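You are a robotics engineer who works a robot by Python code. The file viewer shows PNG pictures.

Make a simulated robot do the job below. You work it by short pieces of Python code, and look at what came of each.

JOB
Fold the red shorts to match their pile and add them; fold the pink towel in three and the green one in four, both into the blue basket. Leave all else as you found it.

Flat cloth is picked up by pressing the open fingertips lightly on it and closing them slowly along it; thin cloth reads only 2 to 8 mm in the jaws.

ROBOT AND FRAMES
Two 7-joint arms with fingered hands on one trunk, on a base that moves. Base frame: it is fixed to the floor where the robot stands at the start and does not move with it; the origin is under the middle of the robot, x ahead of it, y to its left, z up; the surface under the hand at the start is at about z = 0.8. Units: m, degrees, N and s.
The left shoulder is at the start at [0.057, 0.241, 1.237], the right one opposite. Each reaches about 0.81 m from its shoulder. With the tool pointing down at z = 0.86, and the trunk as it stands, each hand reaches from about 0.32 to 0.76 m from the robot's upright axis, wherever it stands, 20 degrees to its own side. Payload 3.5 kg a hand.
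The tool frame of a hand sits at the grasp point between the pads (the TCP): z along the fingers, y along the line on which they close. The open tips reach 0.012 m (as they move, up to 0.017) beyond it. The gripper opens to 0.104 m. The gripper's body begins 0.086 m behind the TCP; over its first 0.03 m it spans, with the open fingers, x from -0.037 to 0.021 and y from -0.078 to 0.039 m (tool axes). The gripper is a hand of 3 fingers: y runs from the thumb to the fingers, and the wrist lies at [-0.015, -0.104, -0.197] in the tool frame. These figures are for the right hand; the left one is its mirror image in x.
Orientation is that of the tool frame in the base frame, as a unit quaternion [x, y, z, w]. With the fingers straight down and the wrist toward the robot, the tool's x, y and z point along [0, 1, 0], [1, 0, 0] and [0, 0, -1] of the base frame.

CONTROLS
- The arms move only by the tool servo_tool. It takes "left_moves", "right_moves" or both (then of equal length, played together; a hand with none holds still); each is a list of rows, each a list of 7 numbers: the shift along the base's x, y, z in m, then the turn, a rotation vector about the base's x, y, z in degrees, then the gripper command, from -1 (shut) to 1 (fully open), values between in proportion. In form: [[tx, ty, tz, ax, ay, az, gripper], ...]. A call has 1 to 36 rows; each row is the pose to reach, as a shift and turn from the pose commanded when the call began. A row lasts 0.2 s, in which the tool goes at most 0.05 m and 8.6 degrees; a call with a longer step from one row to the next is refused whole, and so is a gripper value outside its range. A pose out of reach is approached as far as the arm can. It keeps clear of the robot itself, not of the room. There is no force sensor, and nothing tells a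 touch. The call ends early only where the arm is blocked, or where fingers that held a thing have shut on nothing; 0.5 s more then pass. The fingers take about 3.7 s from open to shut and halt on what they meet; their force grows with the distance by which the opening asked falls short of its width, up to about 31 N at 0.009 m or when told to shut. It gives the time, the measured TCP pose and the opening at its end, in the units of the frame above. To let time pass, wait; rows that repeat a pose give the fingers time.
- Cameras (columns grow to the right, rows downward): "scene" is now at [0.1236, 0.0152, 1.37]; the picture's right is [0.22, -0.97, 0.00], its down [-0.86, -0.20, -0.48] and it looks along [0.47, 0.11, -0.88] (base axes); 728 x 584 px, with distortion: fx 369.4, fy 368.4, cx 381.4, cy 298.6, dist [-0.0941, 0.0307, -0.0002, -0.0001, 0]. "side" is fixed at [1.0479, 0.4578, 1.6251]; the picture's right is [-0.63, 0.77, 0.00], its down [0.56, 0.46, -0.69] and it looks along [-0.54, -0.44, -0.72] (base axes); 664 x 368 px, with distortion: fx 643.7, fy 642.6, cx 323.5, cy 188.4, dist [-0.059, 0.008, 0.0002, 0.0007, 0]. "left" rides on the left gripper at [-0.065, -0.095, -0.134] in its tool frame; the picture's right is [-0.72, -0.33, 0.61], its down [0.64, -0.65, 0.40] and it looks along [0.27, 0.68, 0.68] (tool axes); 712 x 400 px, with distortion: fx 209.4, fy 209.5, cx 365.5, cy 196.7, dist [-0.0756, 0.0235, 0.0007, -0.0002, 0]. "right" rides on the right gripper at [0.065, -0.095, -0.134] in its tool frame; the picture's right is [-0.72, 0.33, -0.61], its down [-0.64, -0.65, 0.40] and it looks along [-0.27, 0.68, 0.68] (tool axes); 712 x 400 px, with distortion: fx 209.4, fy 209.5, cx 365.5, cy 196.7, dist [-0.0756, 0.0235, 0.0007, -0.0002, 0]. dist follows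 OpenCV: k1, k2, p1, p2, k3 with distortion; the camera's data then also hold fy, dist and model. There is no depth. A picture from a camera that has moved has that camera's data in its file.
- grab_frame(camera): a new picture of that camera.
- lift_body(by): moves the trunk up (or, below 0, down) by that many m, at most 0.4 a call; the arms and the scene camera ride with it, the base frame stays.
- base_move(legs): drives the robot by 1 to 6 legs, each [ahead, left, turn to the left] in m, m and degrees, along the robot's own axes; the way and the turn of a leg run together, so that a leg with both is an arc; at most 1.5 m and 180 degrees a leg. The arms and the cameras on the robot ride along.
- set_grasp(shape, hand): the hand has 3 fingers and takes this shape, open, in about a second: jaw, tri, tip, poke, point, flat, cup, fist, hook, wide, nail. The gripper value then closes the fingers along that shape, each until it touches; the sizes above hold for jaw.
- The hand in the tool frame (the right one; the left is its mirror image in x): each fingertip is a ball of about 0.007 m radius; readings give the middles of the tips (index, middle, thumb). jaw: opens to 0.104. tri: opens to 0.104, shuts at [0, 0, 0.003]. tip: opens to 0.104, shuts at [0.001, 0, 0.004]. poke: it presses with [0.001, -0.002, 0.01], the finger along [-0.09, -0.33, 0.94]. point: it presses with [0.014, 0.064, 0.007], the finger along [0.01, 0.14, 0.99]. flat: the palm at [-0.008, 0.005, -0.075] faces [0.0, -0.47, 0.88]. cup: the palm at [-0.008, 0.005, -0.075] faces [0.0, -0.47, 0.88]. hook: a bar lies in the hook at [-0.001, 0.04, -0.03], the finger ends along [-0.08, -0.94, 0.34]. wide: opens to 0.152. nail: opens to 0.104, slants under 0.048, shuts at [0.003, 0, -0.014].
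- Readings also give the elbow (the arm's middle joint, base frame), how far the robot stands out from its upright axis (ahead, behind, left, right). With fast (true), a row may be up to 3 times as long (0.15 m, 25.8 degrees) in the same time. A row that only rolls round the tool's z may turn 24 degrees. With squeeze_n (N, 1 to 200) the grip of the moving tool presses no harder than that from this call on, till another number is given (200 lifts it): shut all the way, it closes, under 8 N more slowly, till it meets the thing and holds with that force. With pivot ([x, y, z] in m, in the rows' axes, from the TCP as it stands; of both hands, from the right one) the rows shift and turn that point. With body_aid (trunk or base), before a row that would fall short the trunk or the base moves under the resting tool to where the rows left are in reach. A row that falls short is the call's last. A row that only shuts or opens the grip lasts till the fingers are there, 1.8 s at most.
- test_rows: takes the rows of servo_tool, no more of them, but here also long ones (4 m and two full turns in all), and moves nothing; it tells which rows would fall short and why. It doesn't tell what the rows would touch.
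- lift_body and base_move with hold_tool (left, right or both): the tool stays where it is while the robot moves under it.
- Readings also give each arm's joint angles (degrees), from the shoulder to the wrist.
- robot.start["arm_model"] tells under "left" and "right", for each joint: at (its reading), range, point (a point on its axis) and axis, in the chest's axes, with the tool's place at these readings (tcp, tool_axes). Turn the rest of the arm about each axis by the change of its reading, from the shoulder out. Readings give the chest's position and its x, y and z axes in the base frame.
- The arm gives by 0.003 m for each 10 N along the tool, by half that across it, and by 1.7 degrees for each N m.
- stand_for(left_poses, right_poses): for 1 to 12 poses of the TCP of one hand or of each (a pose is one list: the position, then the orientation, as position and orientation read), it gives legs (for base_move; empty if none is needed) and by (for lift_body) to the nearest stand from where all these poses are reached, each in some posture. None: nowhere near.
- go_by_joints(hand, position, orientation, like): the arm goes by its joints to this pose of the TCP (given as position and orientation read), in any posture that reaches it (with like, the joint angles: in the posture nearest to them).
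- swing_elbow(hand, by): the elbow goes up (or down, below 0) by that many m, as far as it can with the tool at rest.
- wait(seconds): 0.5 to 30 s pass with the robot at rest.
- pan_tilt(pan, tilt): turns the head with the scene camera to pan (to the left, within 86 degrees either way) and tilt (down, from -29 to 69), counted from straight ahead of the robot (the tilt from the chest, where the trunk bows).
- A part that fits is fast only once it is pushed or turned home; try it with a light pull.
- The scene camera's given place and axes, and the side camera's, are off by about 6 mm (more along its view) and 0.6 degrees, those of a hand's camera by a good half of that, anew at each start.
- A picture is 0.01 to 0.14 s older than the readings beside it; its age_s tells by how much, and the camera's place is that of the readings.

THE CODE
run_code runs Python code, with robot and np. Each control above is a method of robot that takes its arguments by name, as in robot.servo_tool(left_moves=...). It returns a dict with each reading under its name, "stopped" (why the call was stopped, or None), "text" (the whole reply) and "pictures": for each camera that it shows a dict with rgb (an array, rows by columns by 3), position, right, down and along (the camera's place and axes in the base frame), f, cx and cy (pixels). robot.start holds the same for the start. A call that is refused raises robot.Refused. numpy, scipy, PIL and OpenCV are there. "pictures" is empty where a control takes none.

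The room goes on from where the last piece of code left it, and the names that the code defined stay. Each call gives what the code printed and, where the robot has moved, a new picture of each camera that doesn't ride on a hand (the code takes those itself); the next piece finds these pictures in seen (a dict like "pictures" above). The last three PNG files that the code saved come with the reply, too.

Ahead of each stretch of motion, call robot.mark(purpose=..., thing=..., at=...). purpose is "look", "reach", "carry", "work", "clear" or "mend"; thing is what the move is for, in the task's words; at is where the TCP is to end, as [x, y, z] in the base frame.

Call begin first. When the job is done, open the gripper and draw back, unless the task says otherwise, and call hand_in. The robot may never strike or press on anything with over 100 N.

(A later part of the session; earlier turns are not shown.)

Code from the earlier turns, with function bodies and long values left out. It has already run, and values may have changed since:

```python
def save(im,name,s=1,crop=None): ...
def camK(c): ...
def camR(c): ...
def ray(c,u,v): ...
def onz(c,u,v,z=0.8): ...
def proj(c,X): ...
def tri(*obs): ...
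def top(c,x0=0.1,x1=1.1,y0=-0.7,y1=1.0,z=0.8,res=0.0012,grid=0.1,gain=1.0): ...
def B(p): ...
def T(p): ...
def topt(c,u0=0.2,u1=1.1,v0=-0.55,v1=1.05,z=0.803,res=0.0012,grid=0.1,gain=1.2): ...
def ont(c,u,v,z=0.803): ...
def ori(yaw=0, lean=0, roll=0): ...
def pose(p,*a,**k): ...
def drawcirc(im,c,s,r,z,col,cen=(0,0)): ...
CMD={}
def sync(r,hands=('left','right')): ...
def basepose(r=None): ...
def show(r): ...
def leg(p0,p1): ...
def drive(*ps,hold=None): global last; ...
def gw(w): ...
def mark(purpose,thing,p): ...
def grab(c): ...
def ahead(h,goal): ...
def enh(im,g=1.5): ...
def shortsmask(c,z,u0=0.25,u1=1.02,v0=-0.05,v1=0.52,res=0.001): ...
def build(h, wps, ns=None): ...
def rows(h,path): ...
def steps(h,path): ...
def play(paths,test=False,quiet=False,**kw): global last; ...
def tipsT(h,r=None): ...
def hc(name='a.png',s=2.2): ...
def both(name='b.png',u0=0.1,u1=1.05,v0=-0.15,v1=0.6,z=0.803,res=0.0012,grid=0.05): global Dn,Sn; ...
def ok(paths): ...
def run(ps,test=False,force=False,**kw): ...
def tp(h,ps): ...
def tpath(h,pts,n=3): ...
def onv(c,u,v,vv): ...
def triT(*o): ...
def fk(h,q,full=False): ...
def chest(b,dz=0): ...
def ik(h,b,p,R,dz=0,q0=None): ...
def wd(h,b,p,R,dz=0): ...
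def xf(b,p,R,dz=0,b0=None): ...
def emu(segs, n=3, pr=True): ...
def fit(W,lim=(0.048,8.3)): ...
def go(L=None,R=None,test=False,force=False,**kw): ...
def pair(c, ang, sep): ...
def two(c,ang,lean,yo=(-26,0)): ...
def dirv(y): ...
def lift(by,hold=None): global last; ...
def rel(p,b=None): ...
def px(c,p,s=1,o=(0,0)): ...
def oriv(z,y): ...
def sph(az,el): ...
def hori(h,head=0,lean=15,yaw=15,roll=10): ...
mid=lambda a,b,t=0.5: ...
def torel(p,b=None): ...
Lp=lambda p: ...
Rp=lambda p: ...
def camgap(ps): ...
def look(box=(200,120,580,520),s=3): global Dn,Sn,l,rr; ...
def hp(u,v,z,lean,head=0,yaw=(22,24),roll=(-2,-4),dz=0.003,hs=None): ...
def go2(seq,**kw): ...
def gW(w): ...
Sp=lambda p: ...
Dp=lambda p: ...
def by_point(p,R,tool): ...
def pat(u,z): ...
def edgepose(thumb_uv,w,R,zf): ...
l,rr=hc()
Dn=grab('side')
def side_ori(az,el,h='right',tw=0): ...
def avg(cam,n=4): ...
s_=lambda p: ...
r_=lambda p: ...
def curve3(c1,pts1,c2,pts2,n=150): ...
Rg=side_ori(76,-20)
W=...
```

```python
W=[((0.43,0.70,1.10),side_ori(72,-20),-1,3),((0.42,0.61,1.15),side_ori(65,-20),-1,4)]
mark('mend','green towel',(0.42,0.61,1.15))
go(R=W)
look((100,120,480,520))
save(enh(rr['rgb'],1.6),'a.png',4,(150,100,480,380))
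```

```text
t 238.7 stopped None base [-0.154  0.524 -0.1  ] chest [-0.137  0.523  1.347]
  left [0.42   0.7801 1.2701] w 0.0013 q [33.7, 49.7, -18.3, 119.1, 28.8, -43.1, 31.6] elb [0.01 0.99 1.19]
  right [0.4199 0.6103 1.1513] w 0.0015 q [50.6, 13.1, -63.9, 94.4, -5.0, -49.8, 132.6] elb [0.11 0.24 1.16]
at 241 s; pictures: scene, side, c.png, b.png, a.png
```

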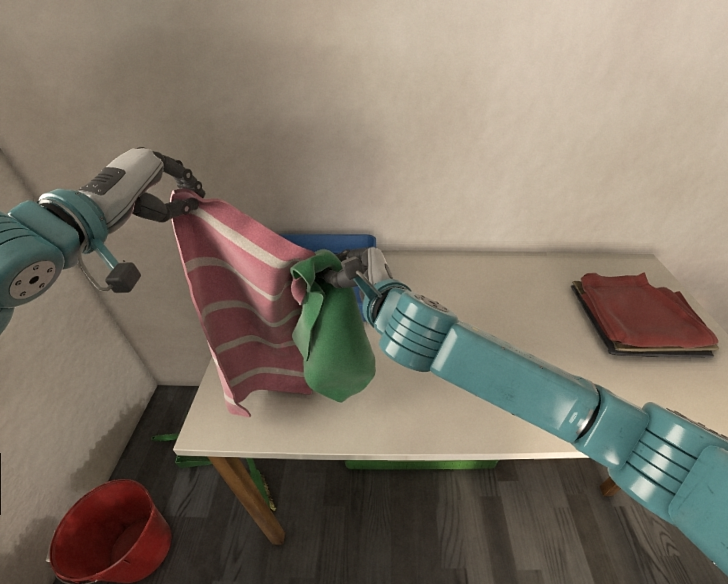

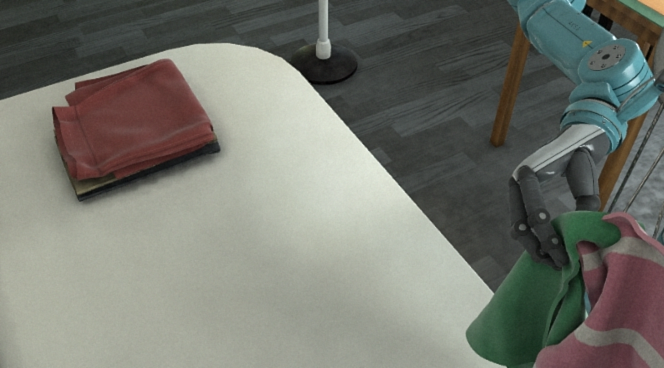

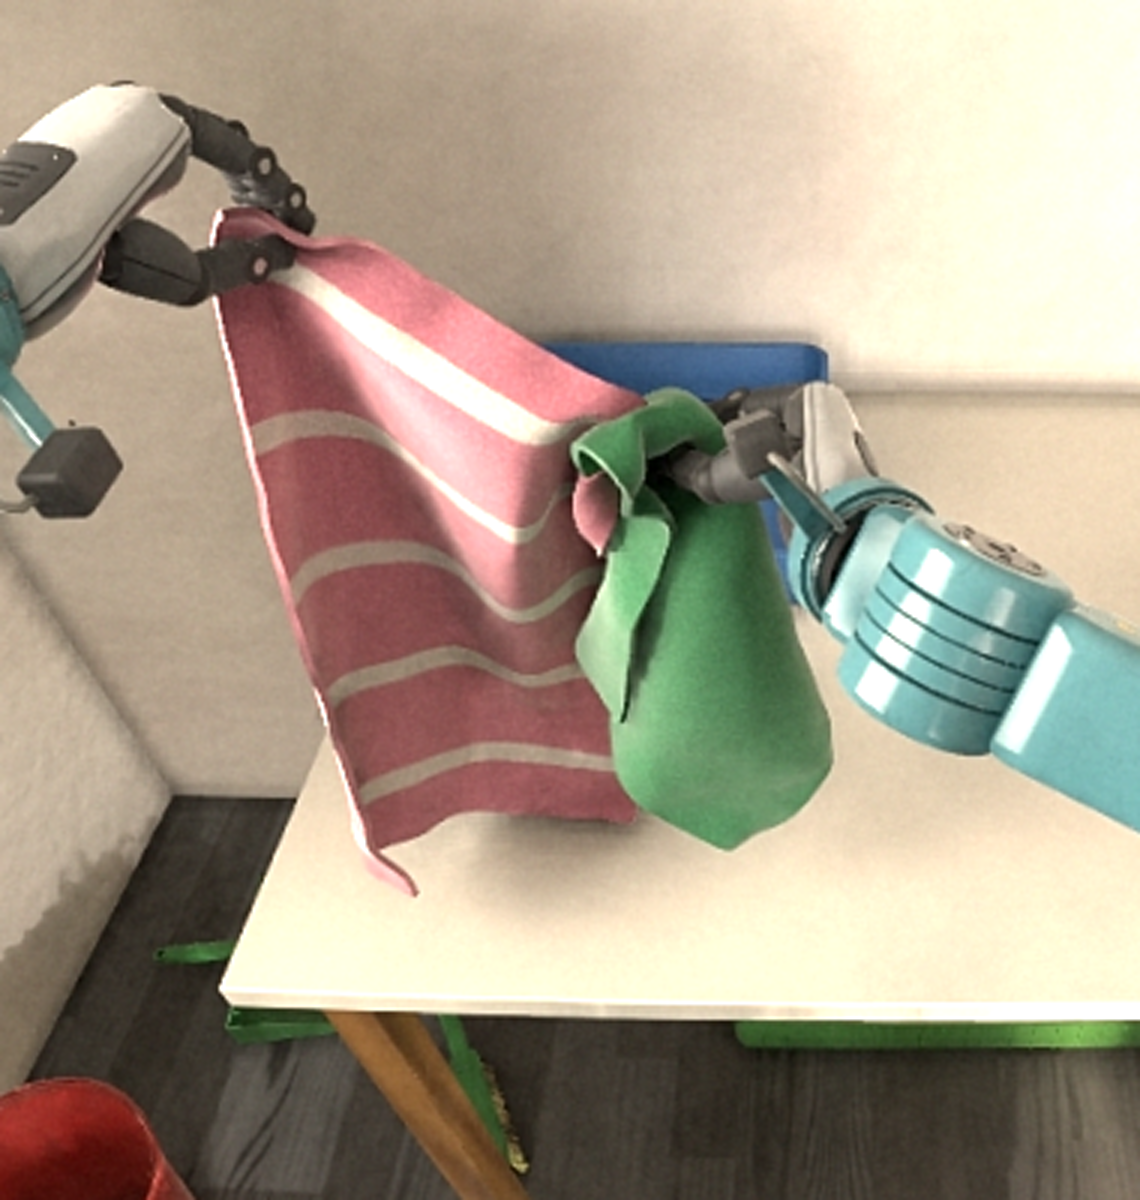

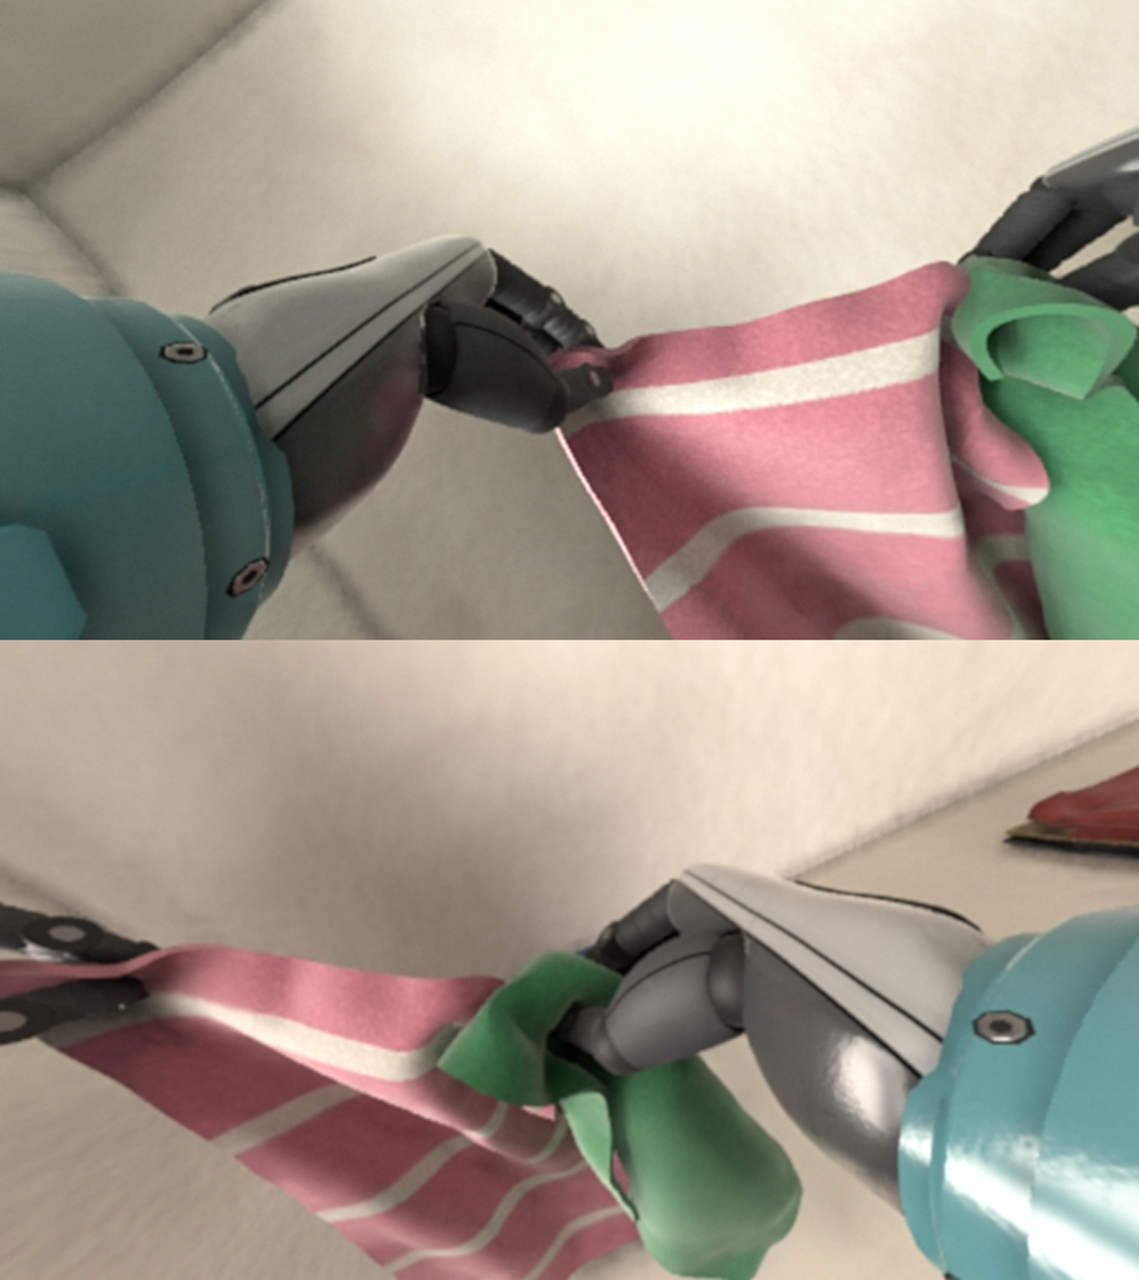

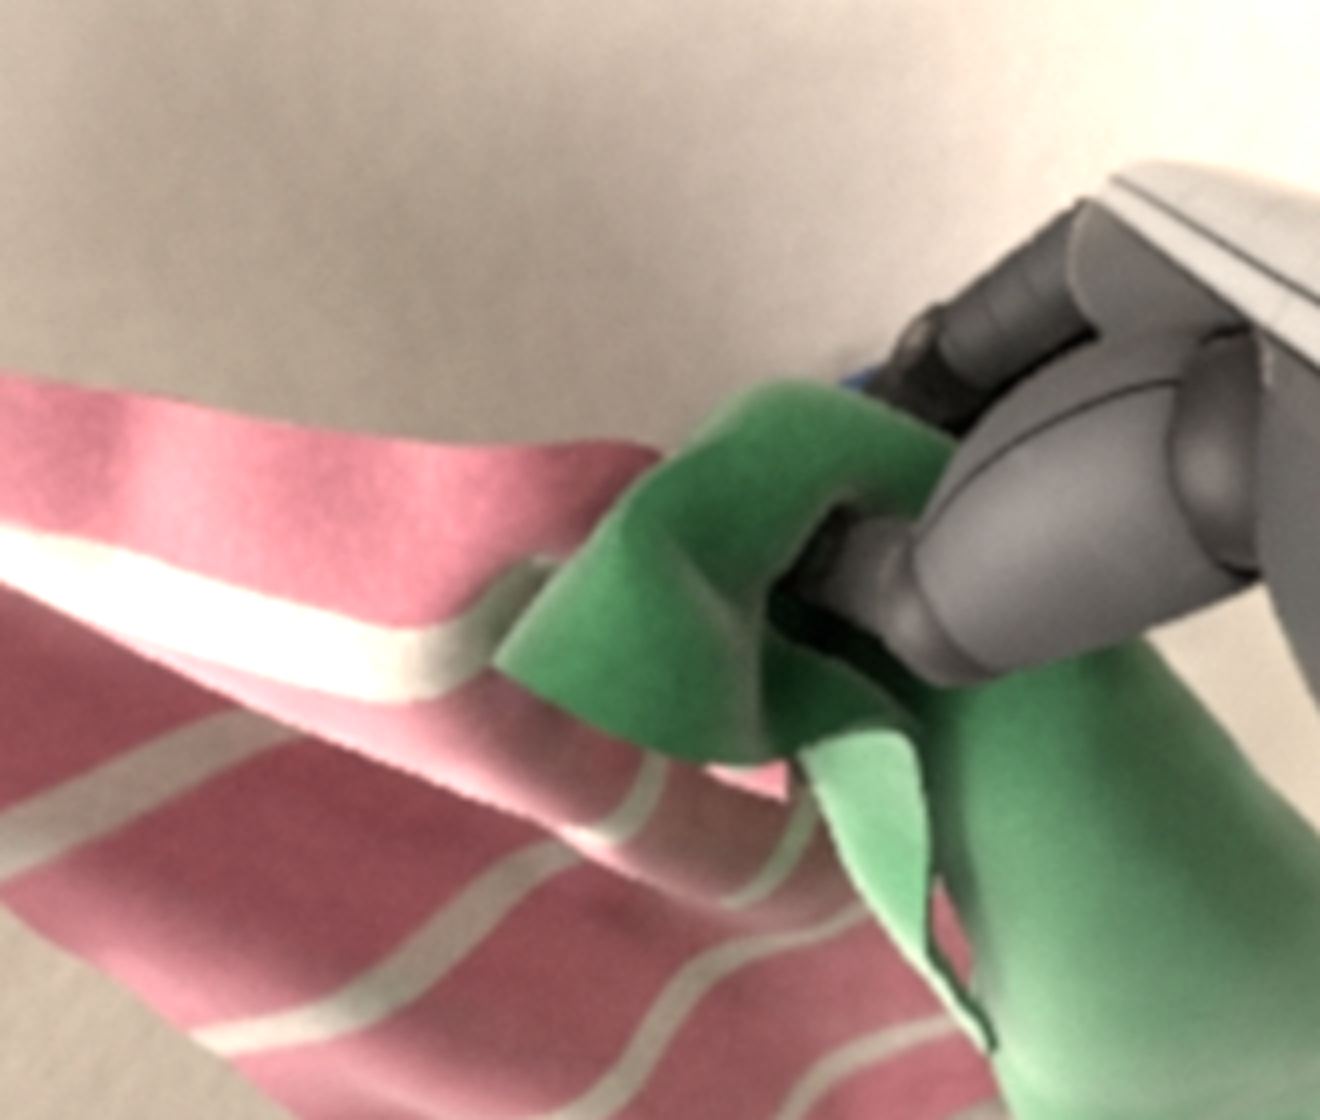

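```python
save(enh(Dn['rgb'],1.6),'a.png',6,(460,150,664,368))
save(enh(l['rgb'],1.5),'b.png',6,(500,100,712,360))
```

```text
at 241 s; pictures: a.png, b.png
```

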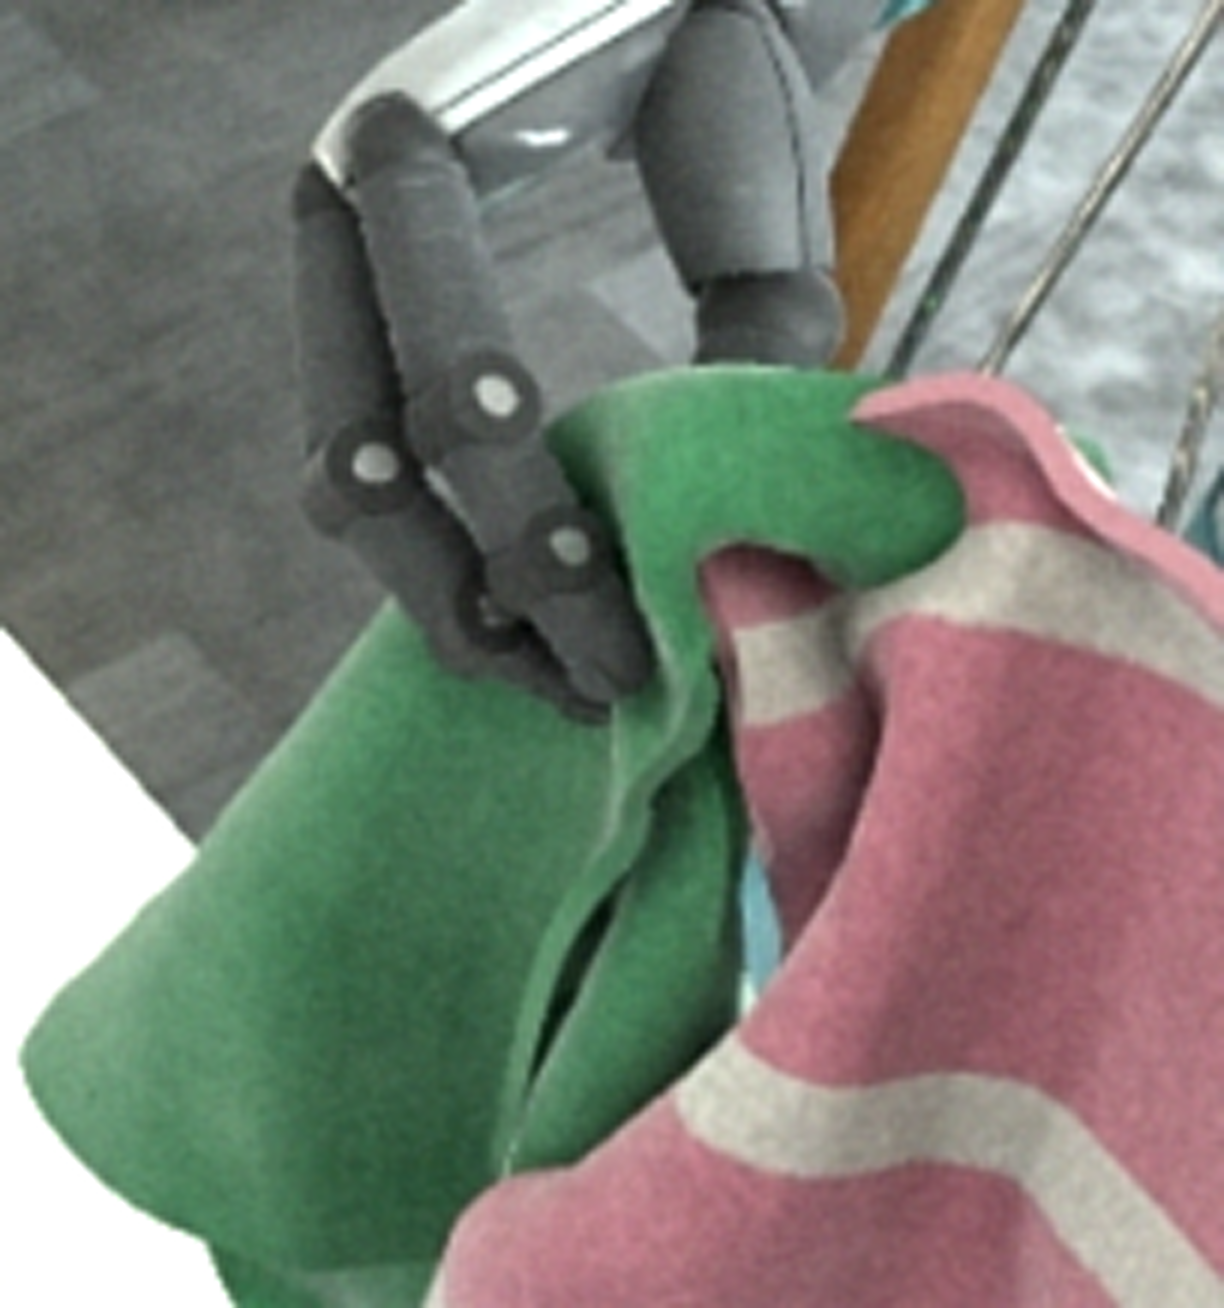

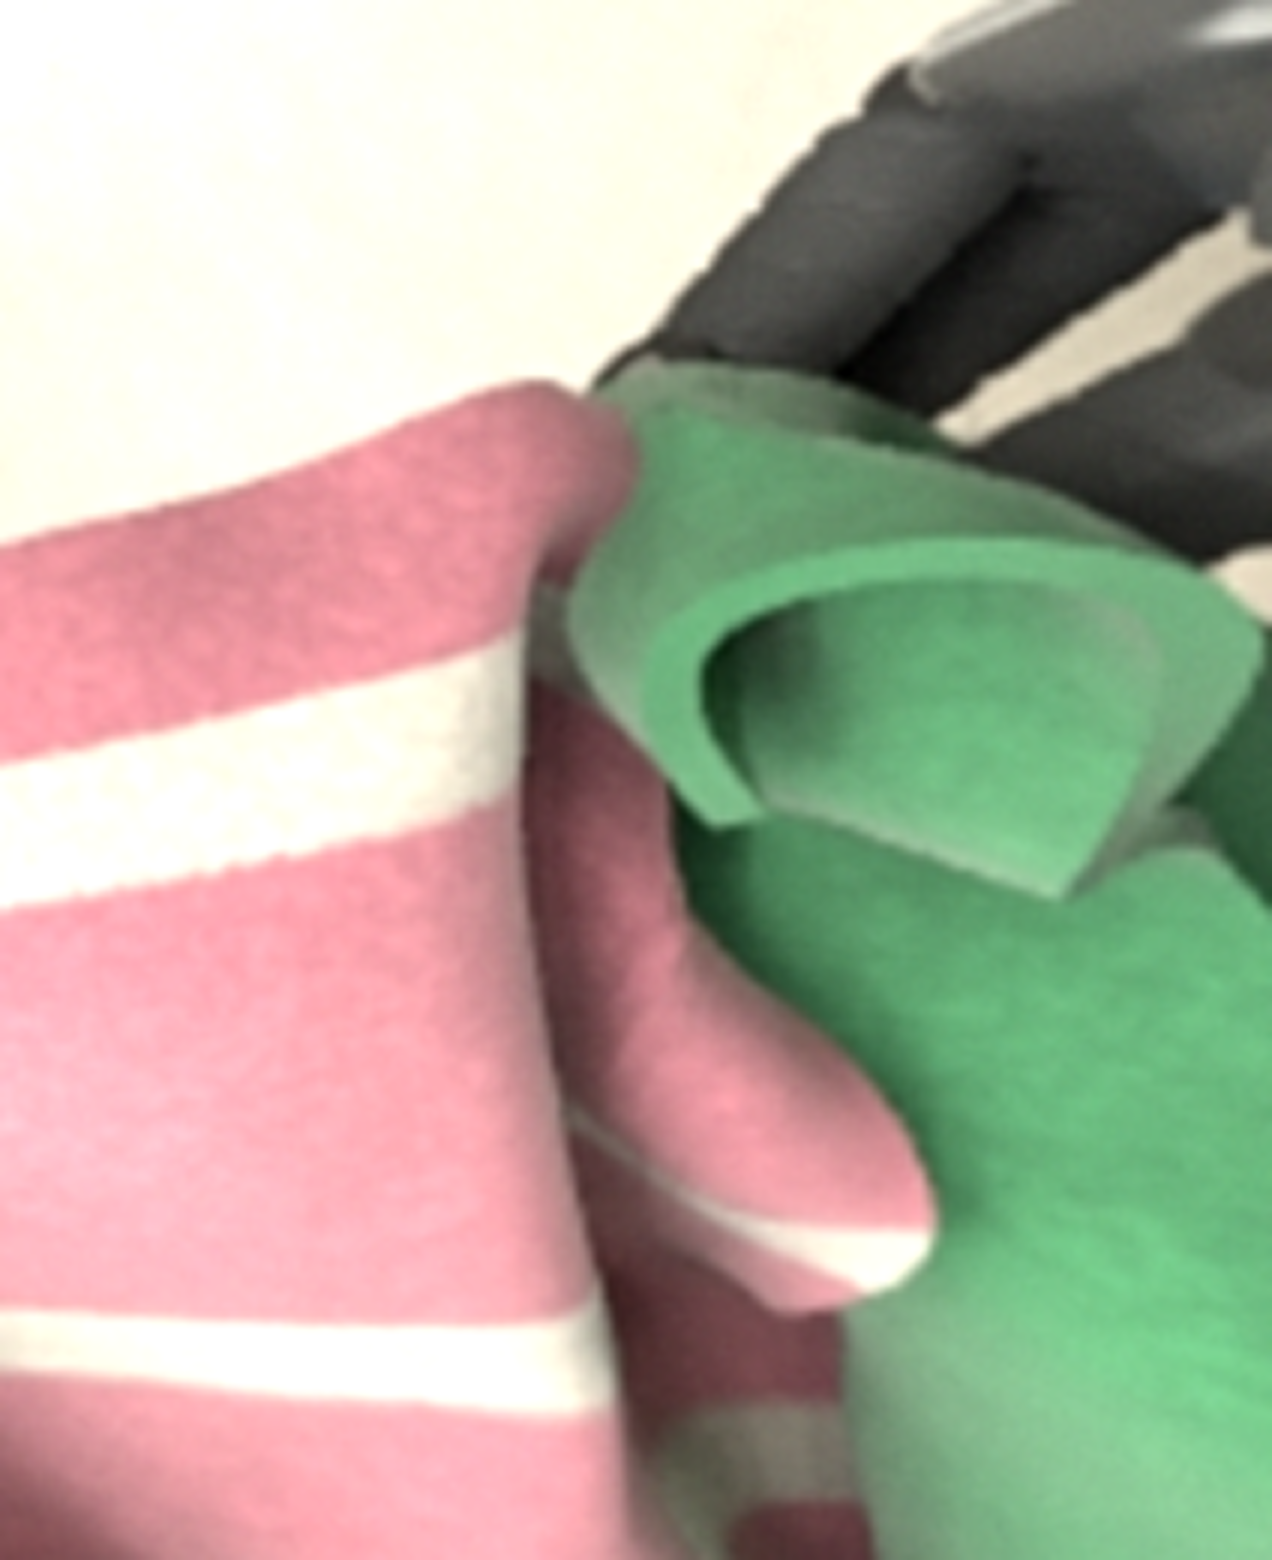

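```python
mark('mend','green towel',(0.42,0.545,1.185))
go(R=[((0.42,0.545,1.185),side_ori(62,-20),-1,7)])
look((100,120,480,520))
save(enh(Dn['rgb'],1.6),'a.png',4,(400,80,664,368))
```

```text
t 244.4 stopped None base [-0.154  0.524 -0.1  ] chest [-0.137  0.523  1.348]
  left [0.4197 0.7792 1.2697] w 0.0013 q [33.7, 49.7, -18.3, 119.1, 28.8, -43.1, 31.7] elb [0.01 0.99 1.19]
  right [0.42   0.5453 1.1861] w 0.0015 q [51.5, 23.0, -60.2, 105.2, 0.9, -54.3, 131.2] elb [0.11 0.19 1.17]
at 247 s; pictures: scene, side, c.png, b.png, a.png
```

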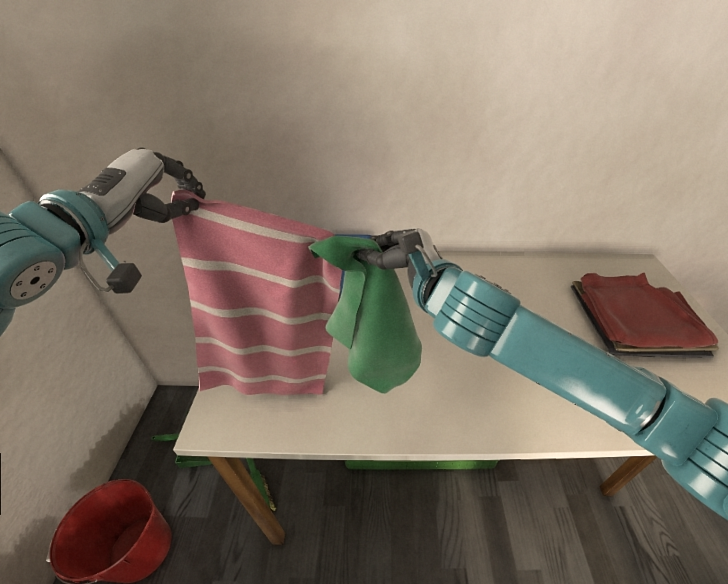

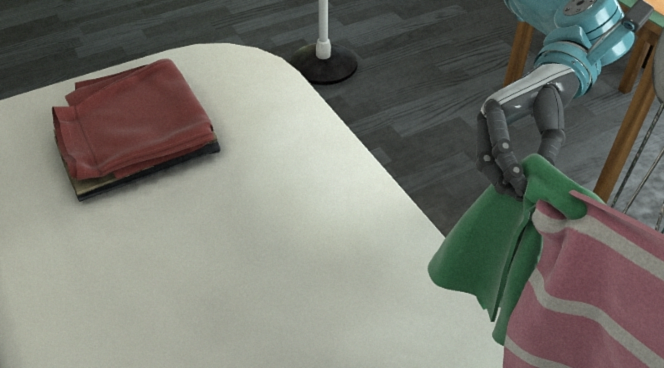

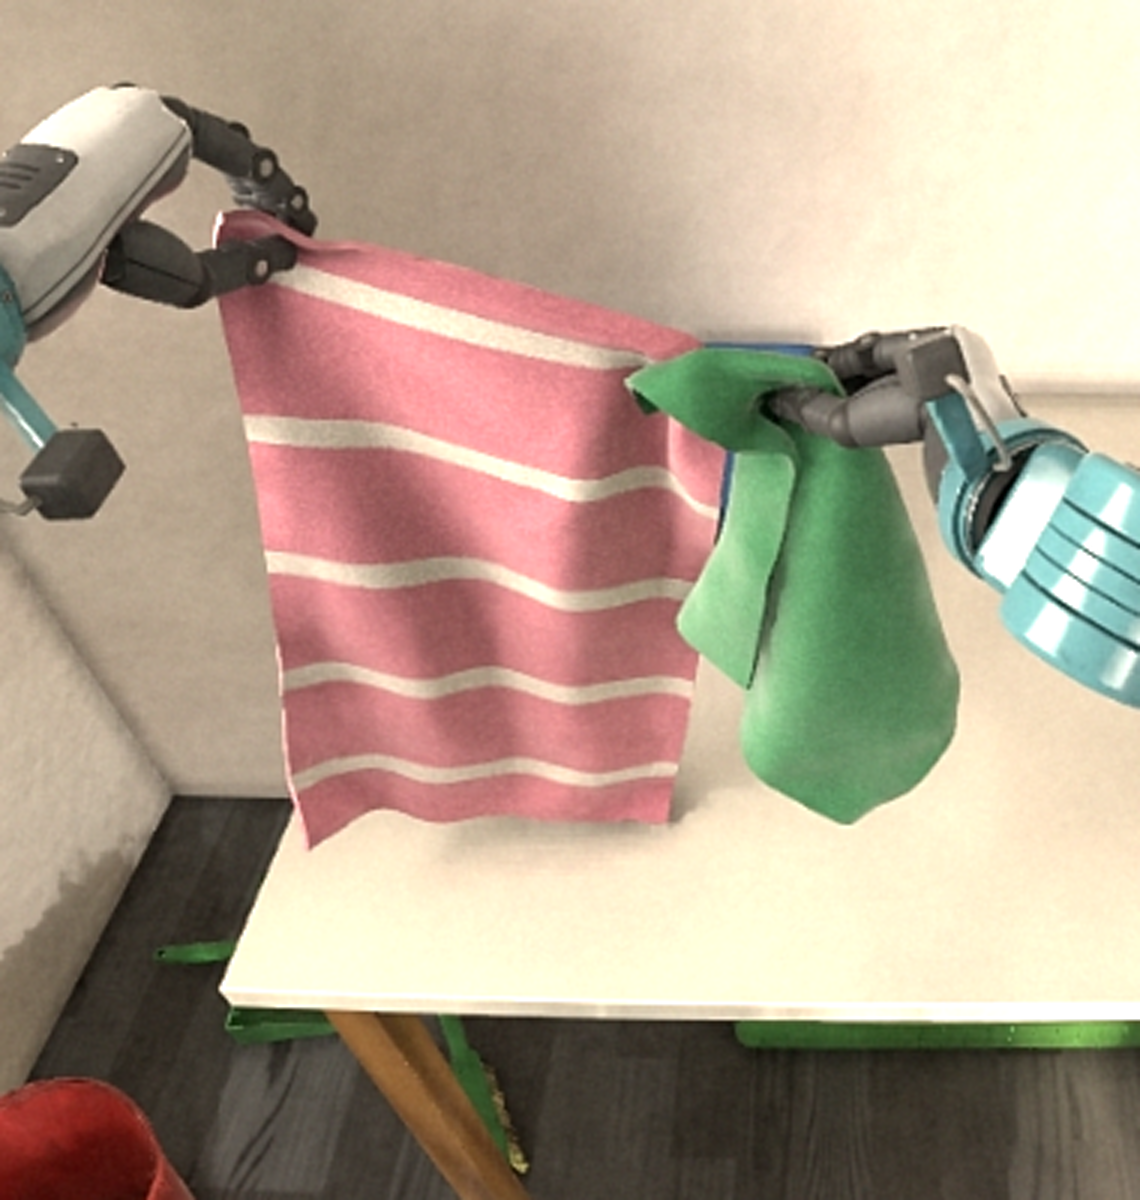

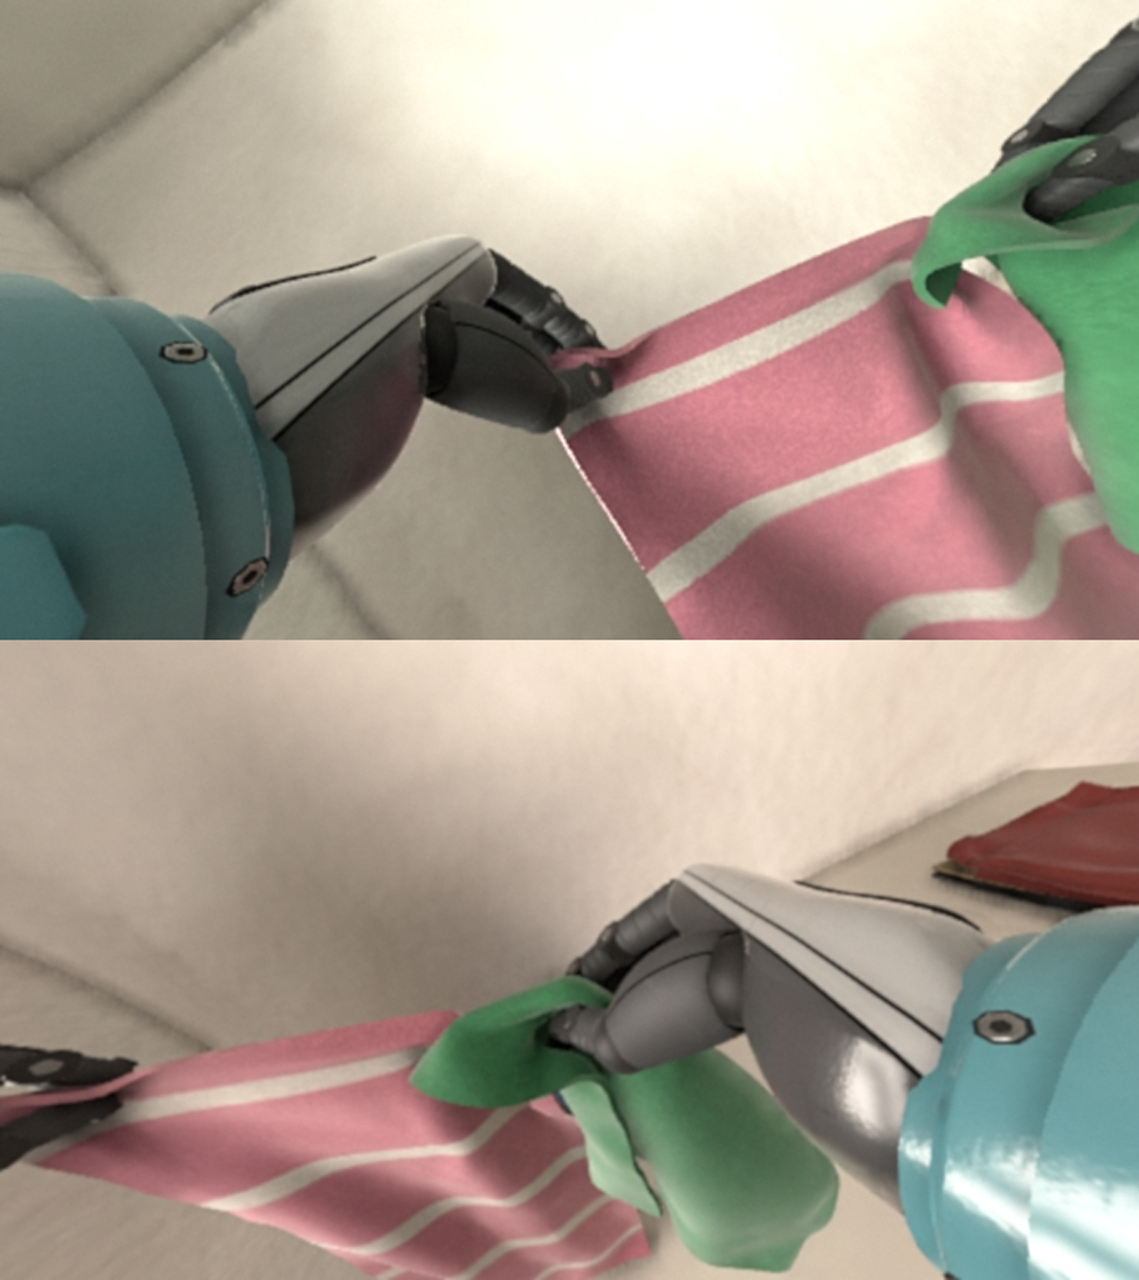

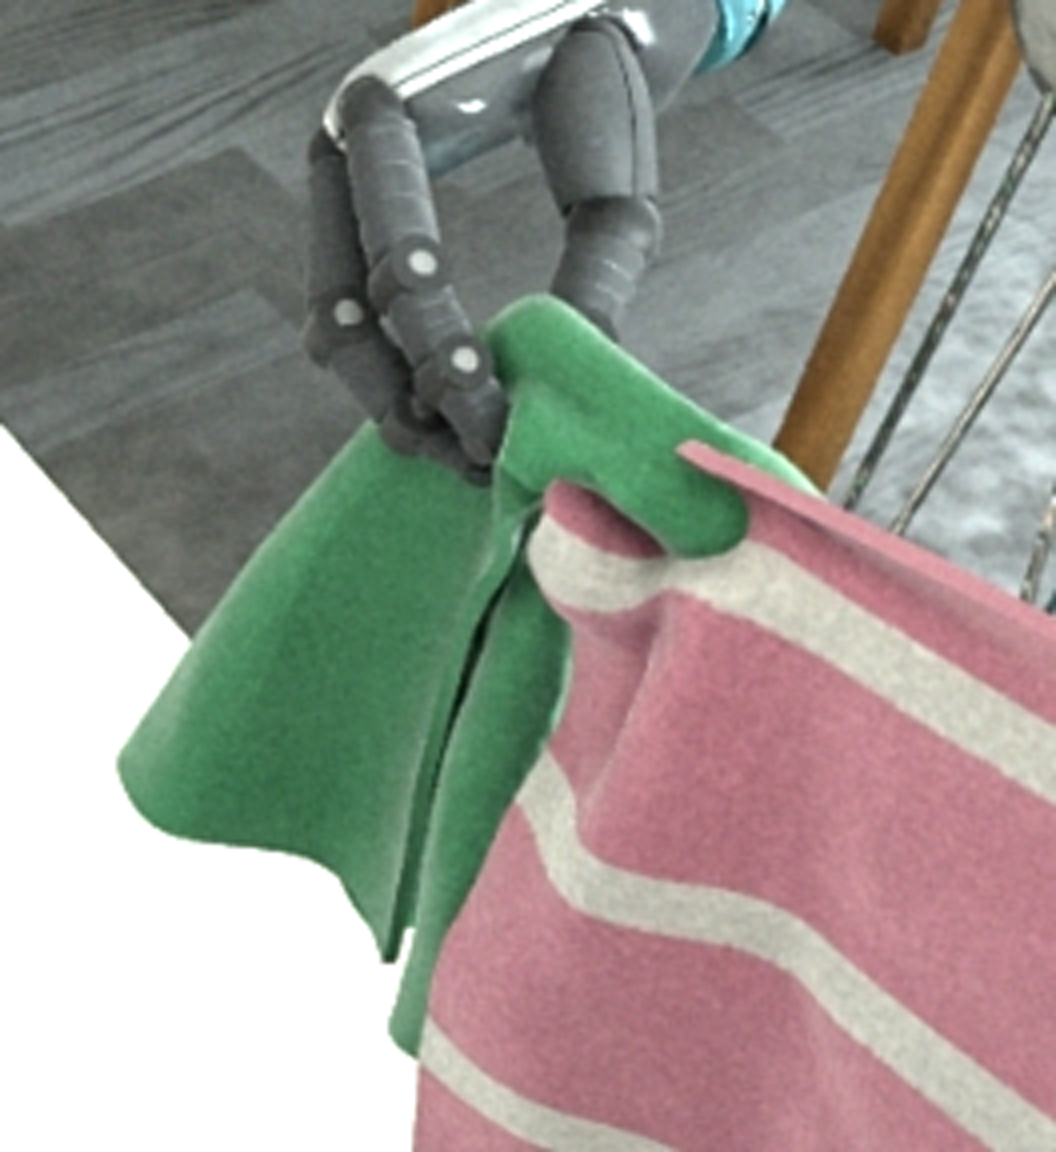

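```python
p=CMD['right'][0]+np.array([0,-0.025,0.0])
mark('mend','green towel',p)
go(R=[(p,None,-1,1)])
look((100,120,480,520))
save(enh(Dn['rgb'],1.6),'a.png',4,(400,80,664,368))
```

```text
t 248.9 stopped None base [-0.155  0.524 -0.1  ] chest [-0.137  0.523  1.348]
  left [0.4193 0.7772 1.2683] w 0.0013 q [33.8, 49.5, -18.6, 119.2, 28.7, -43.3, 31.7] elb [0.01 0.99 1.19]
  right [0.4188 0.5249 1.1873] w 0.0014 q [50.7, 26.6, -58.9, 107.4, 2.9, -52.6, 130.3] elb [0.1  0.17 1.17]
at 252 s; pictures: scene, side, c.png, b.png, a.png
```

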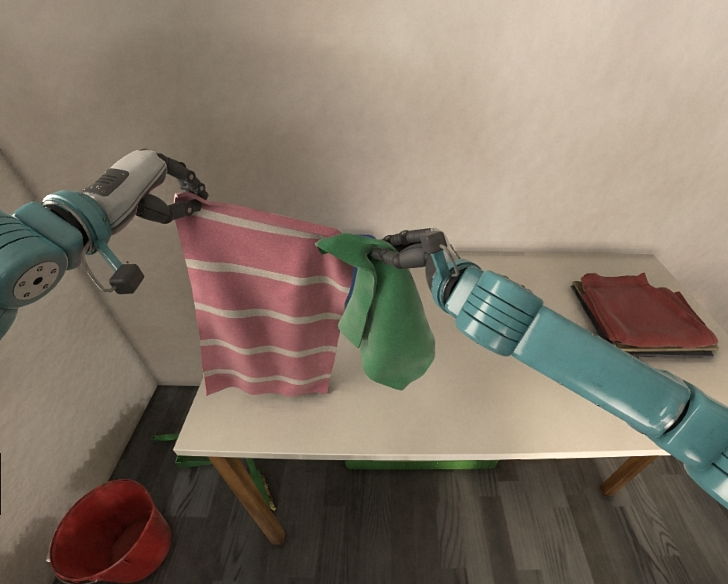

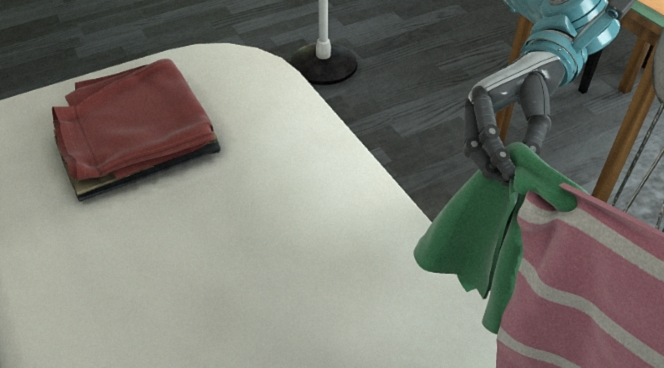

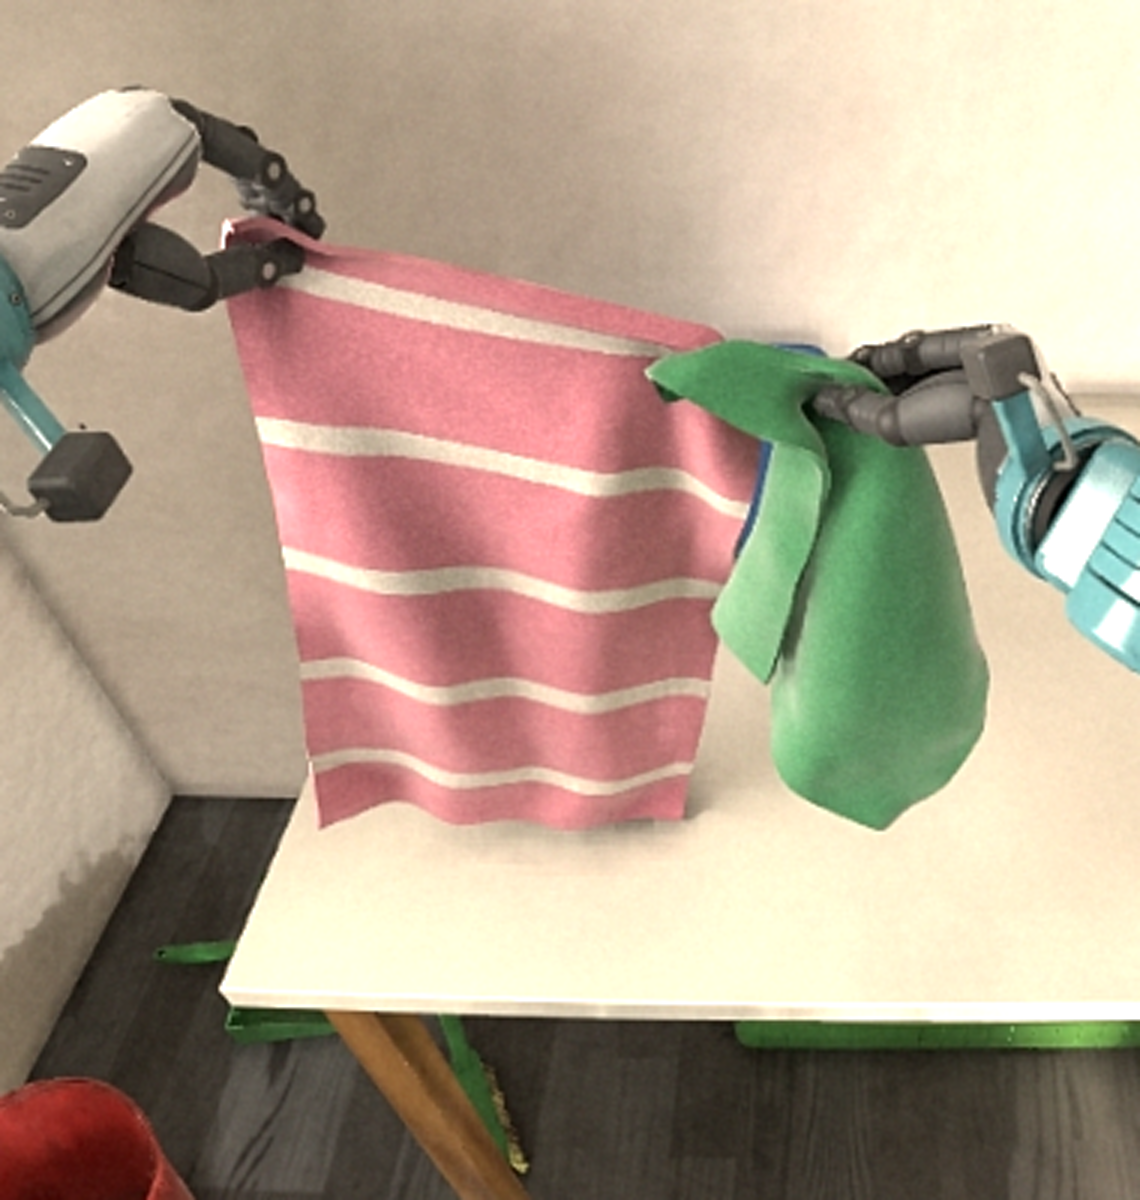

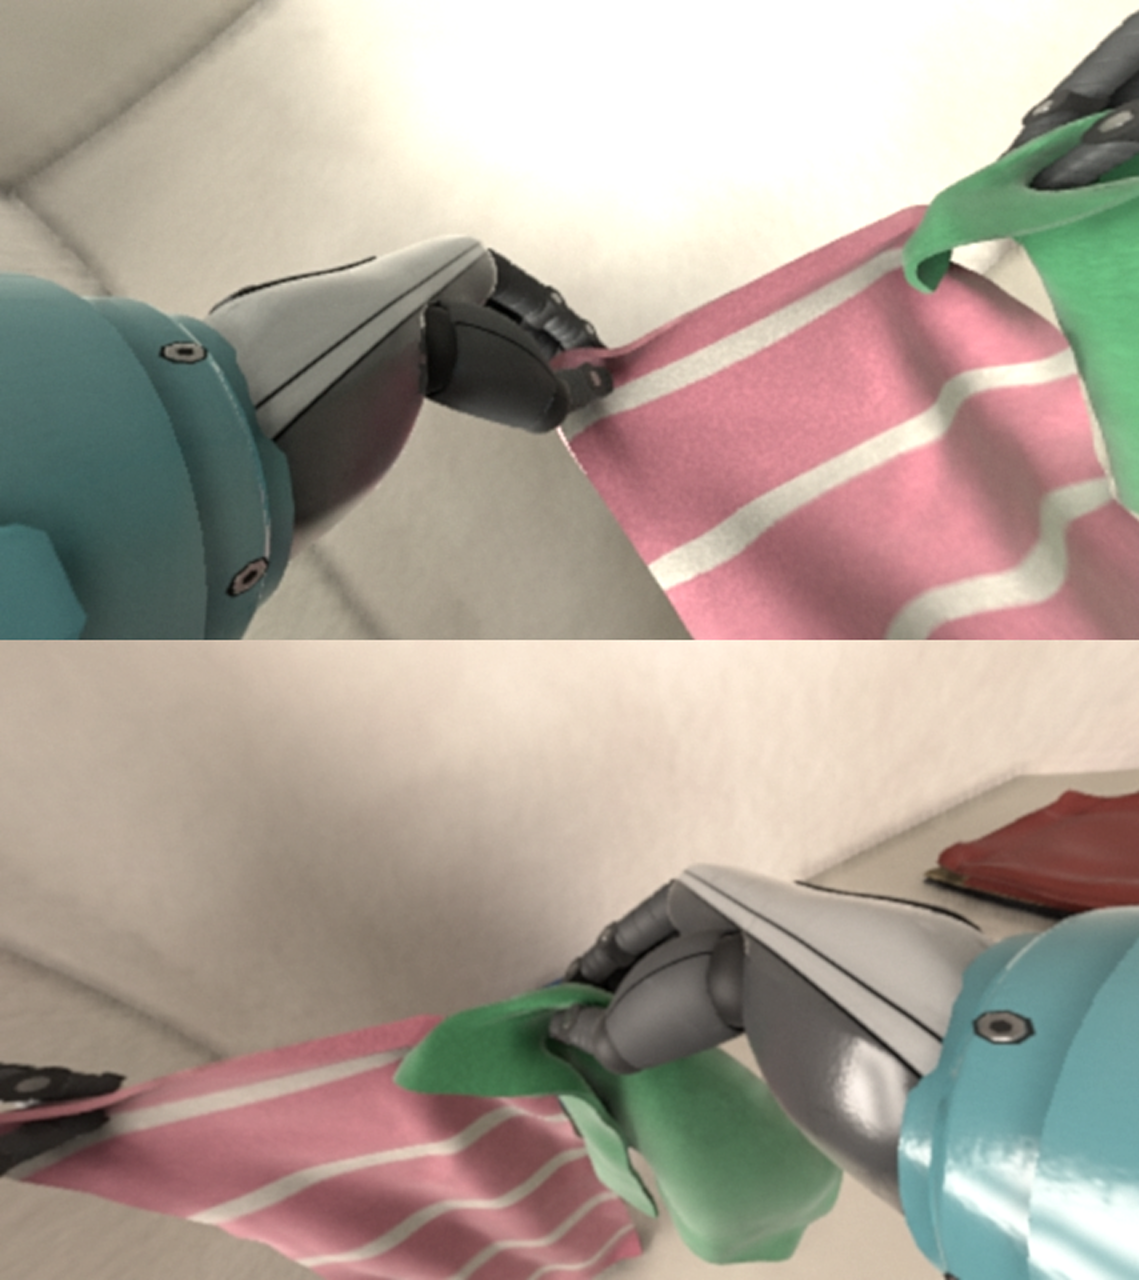

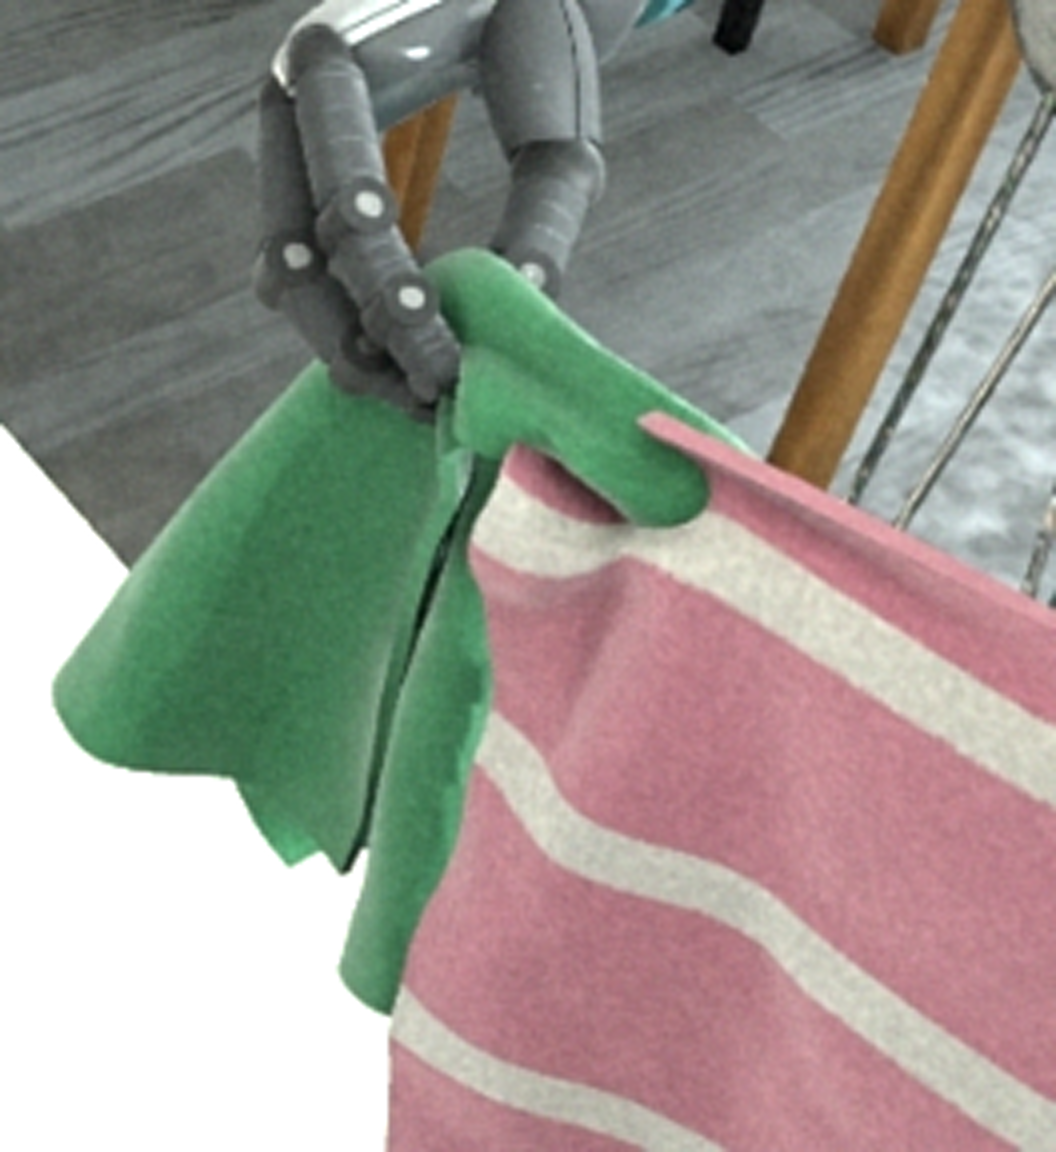

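```python
print(CMD['right'][0],CMD['left'][0])
p=CMD['right'][0]+np.array([0,-0.021,-0.005])
mark('mend','green towel',p)
go(R=[(p,None,-1,1)])
look((100,120,480,520))
save(enh(Dn['rgb'],1.6),'a.png',4,(400,80,664,368))
```

```text
[0.42  0.52  1.185] [0.42071851 0.77987639 1.2693    ]
t 253.6 stopped None base [-0.154  0.524 -0.1  ] chest [-0.137  0.523  1.348]
  left [0.4191 0.7733 1.2663] w 0.001 q [33.8, 49.1, -19.0, 119.2, 28.5, -43.5, 31.7] elb [0.01 0.98 1.19]
  right [0.4184 0.5086 1.184 ] w 0.0013 q [50.4, 30.0, -59.3, 108.4, 3.7, -50.0, 131.2] elb [0.1  0.15 1.18]
at 256 s; pictures: scene, side, c.png, b.png, a.png
```

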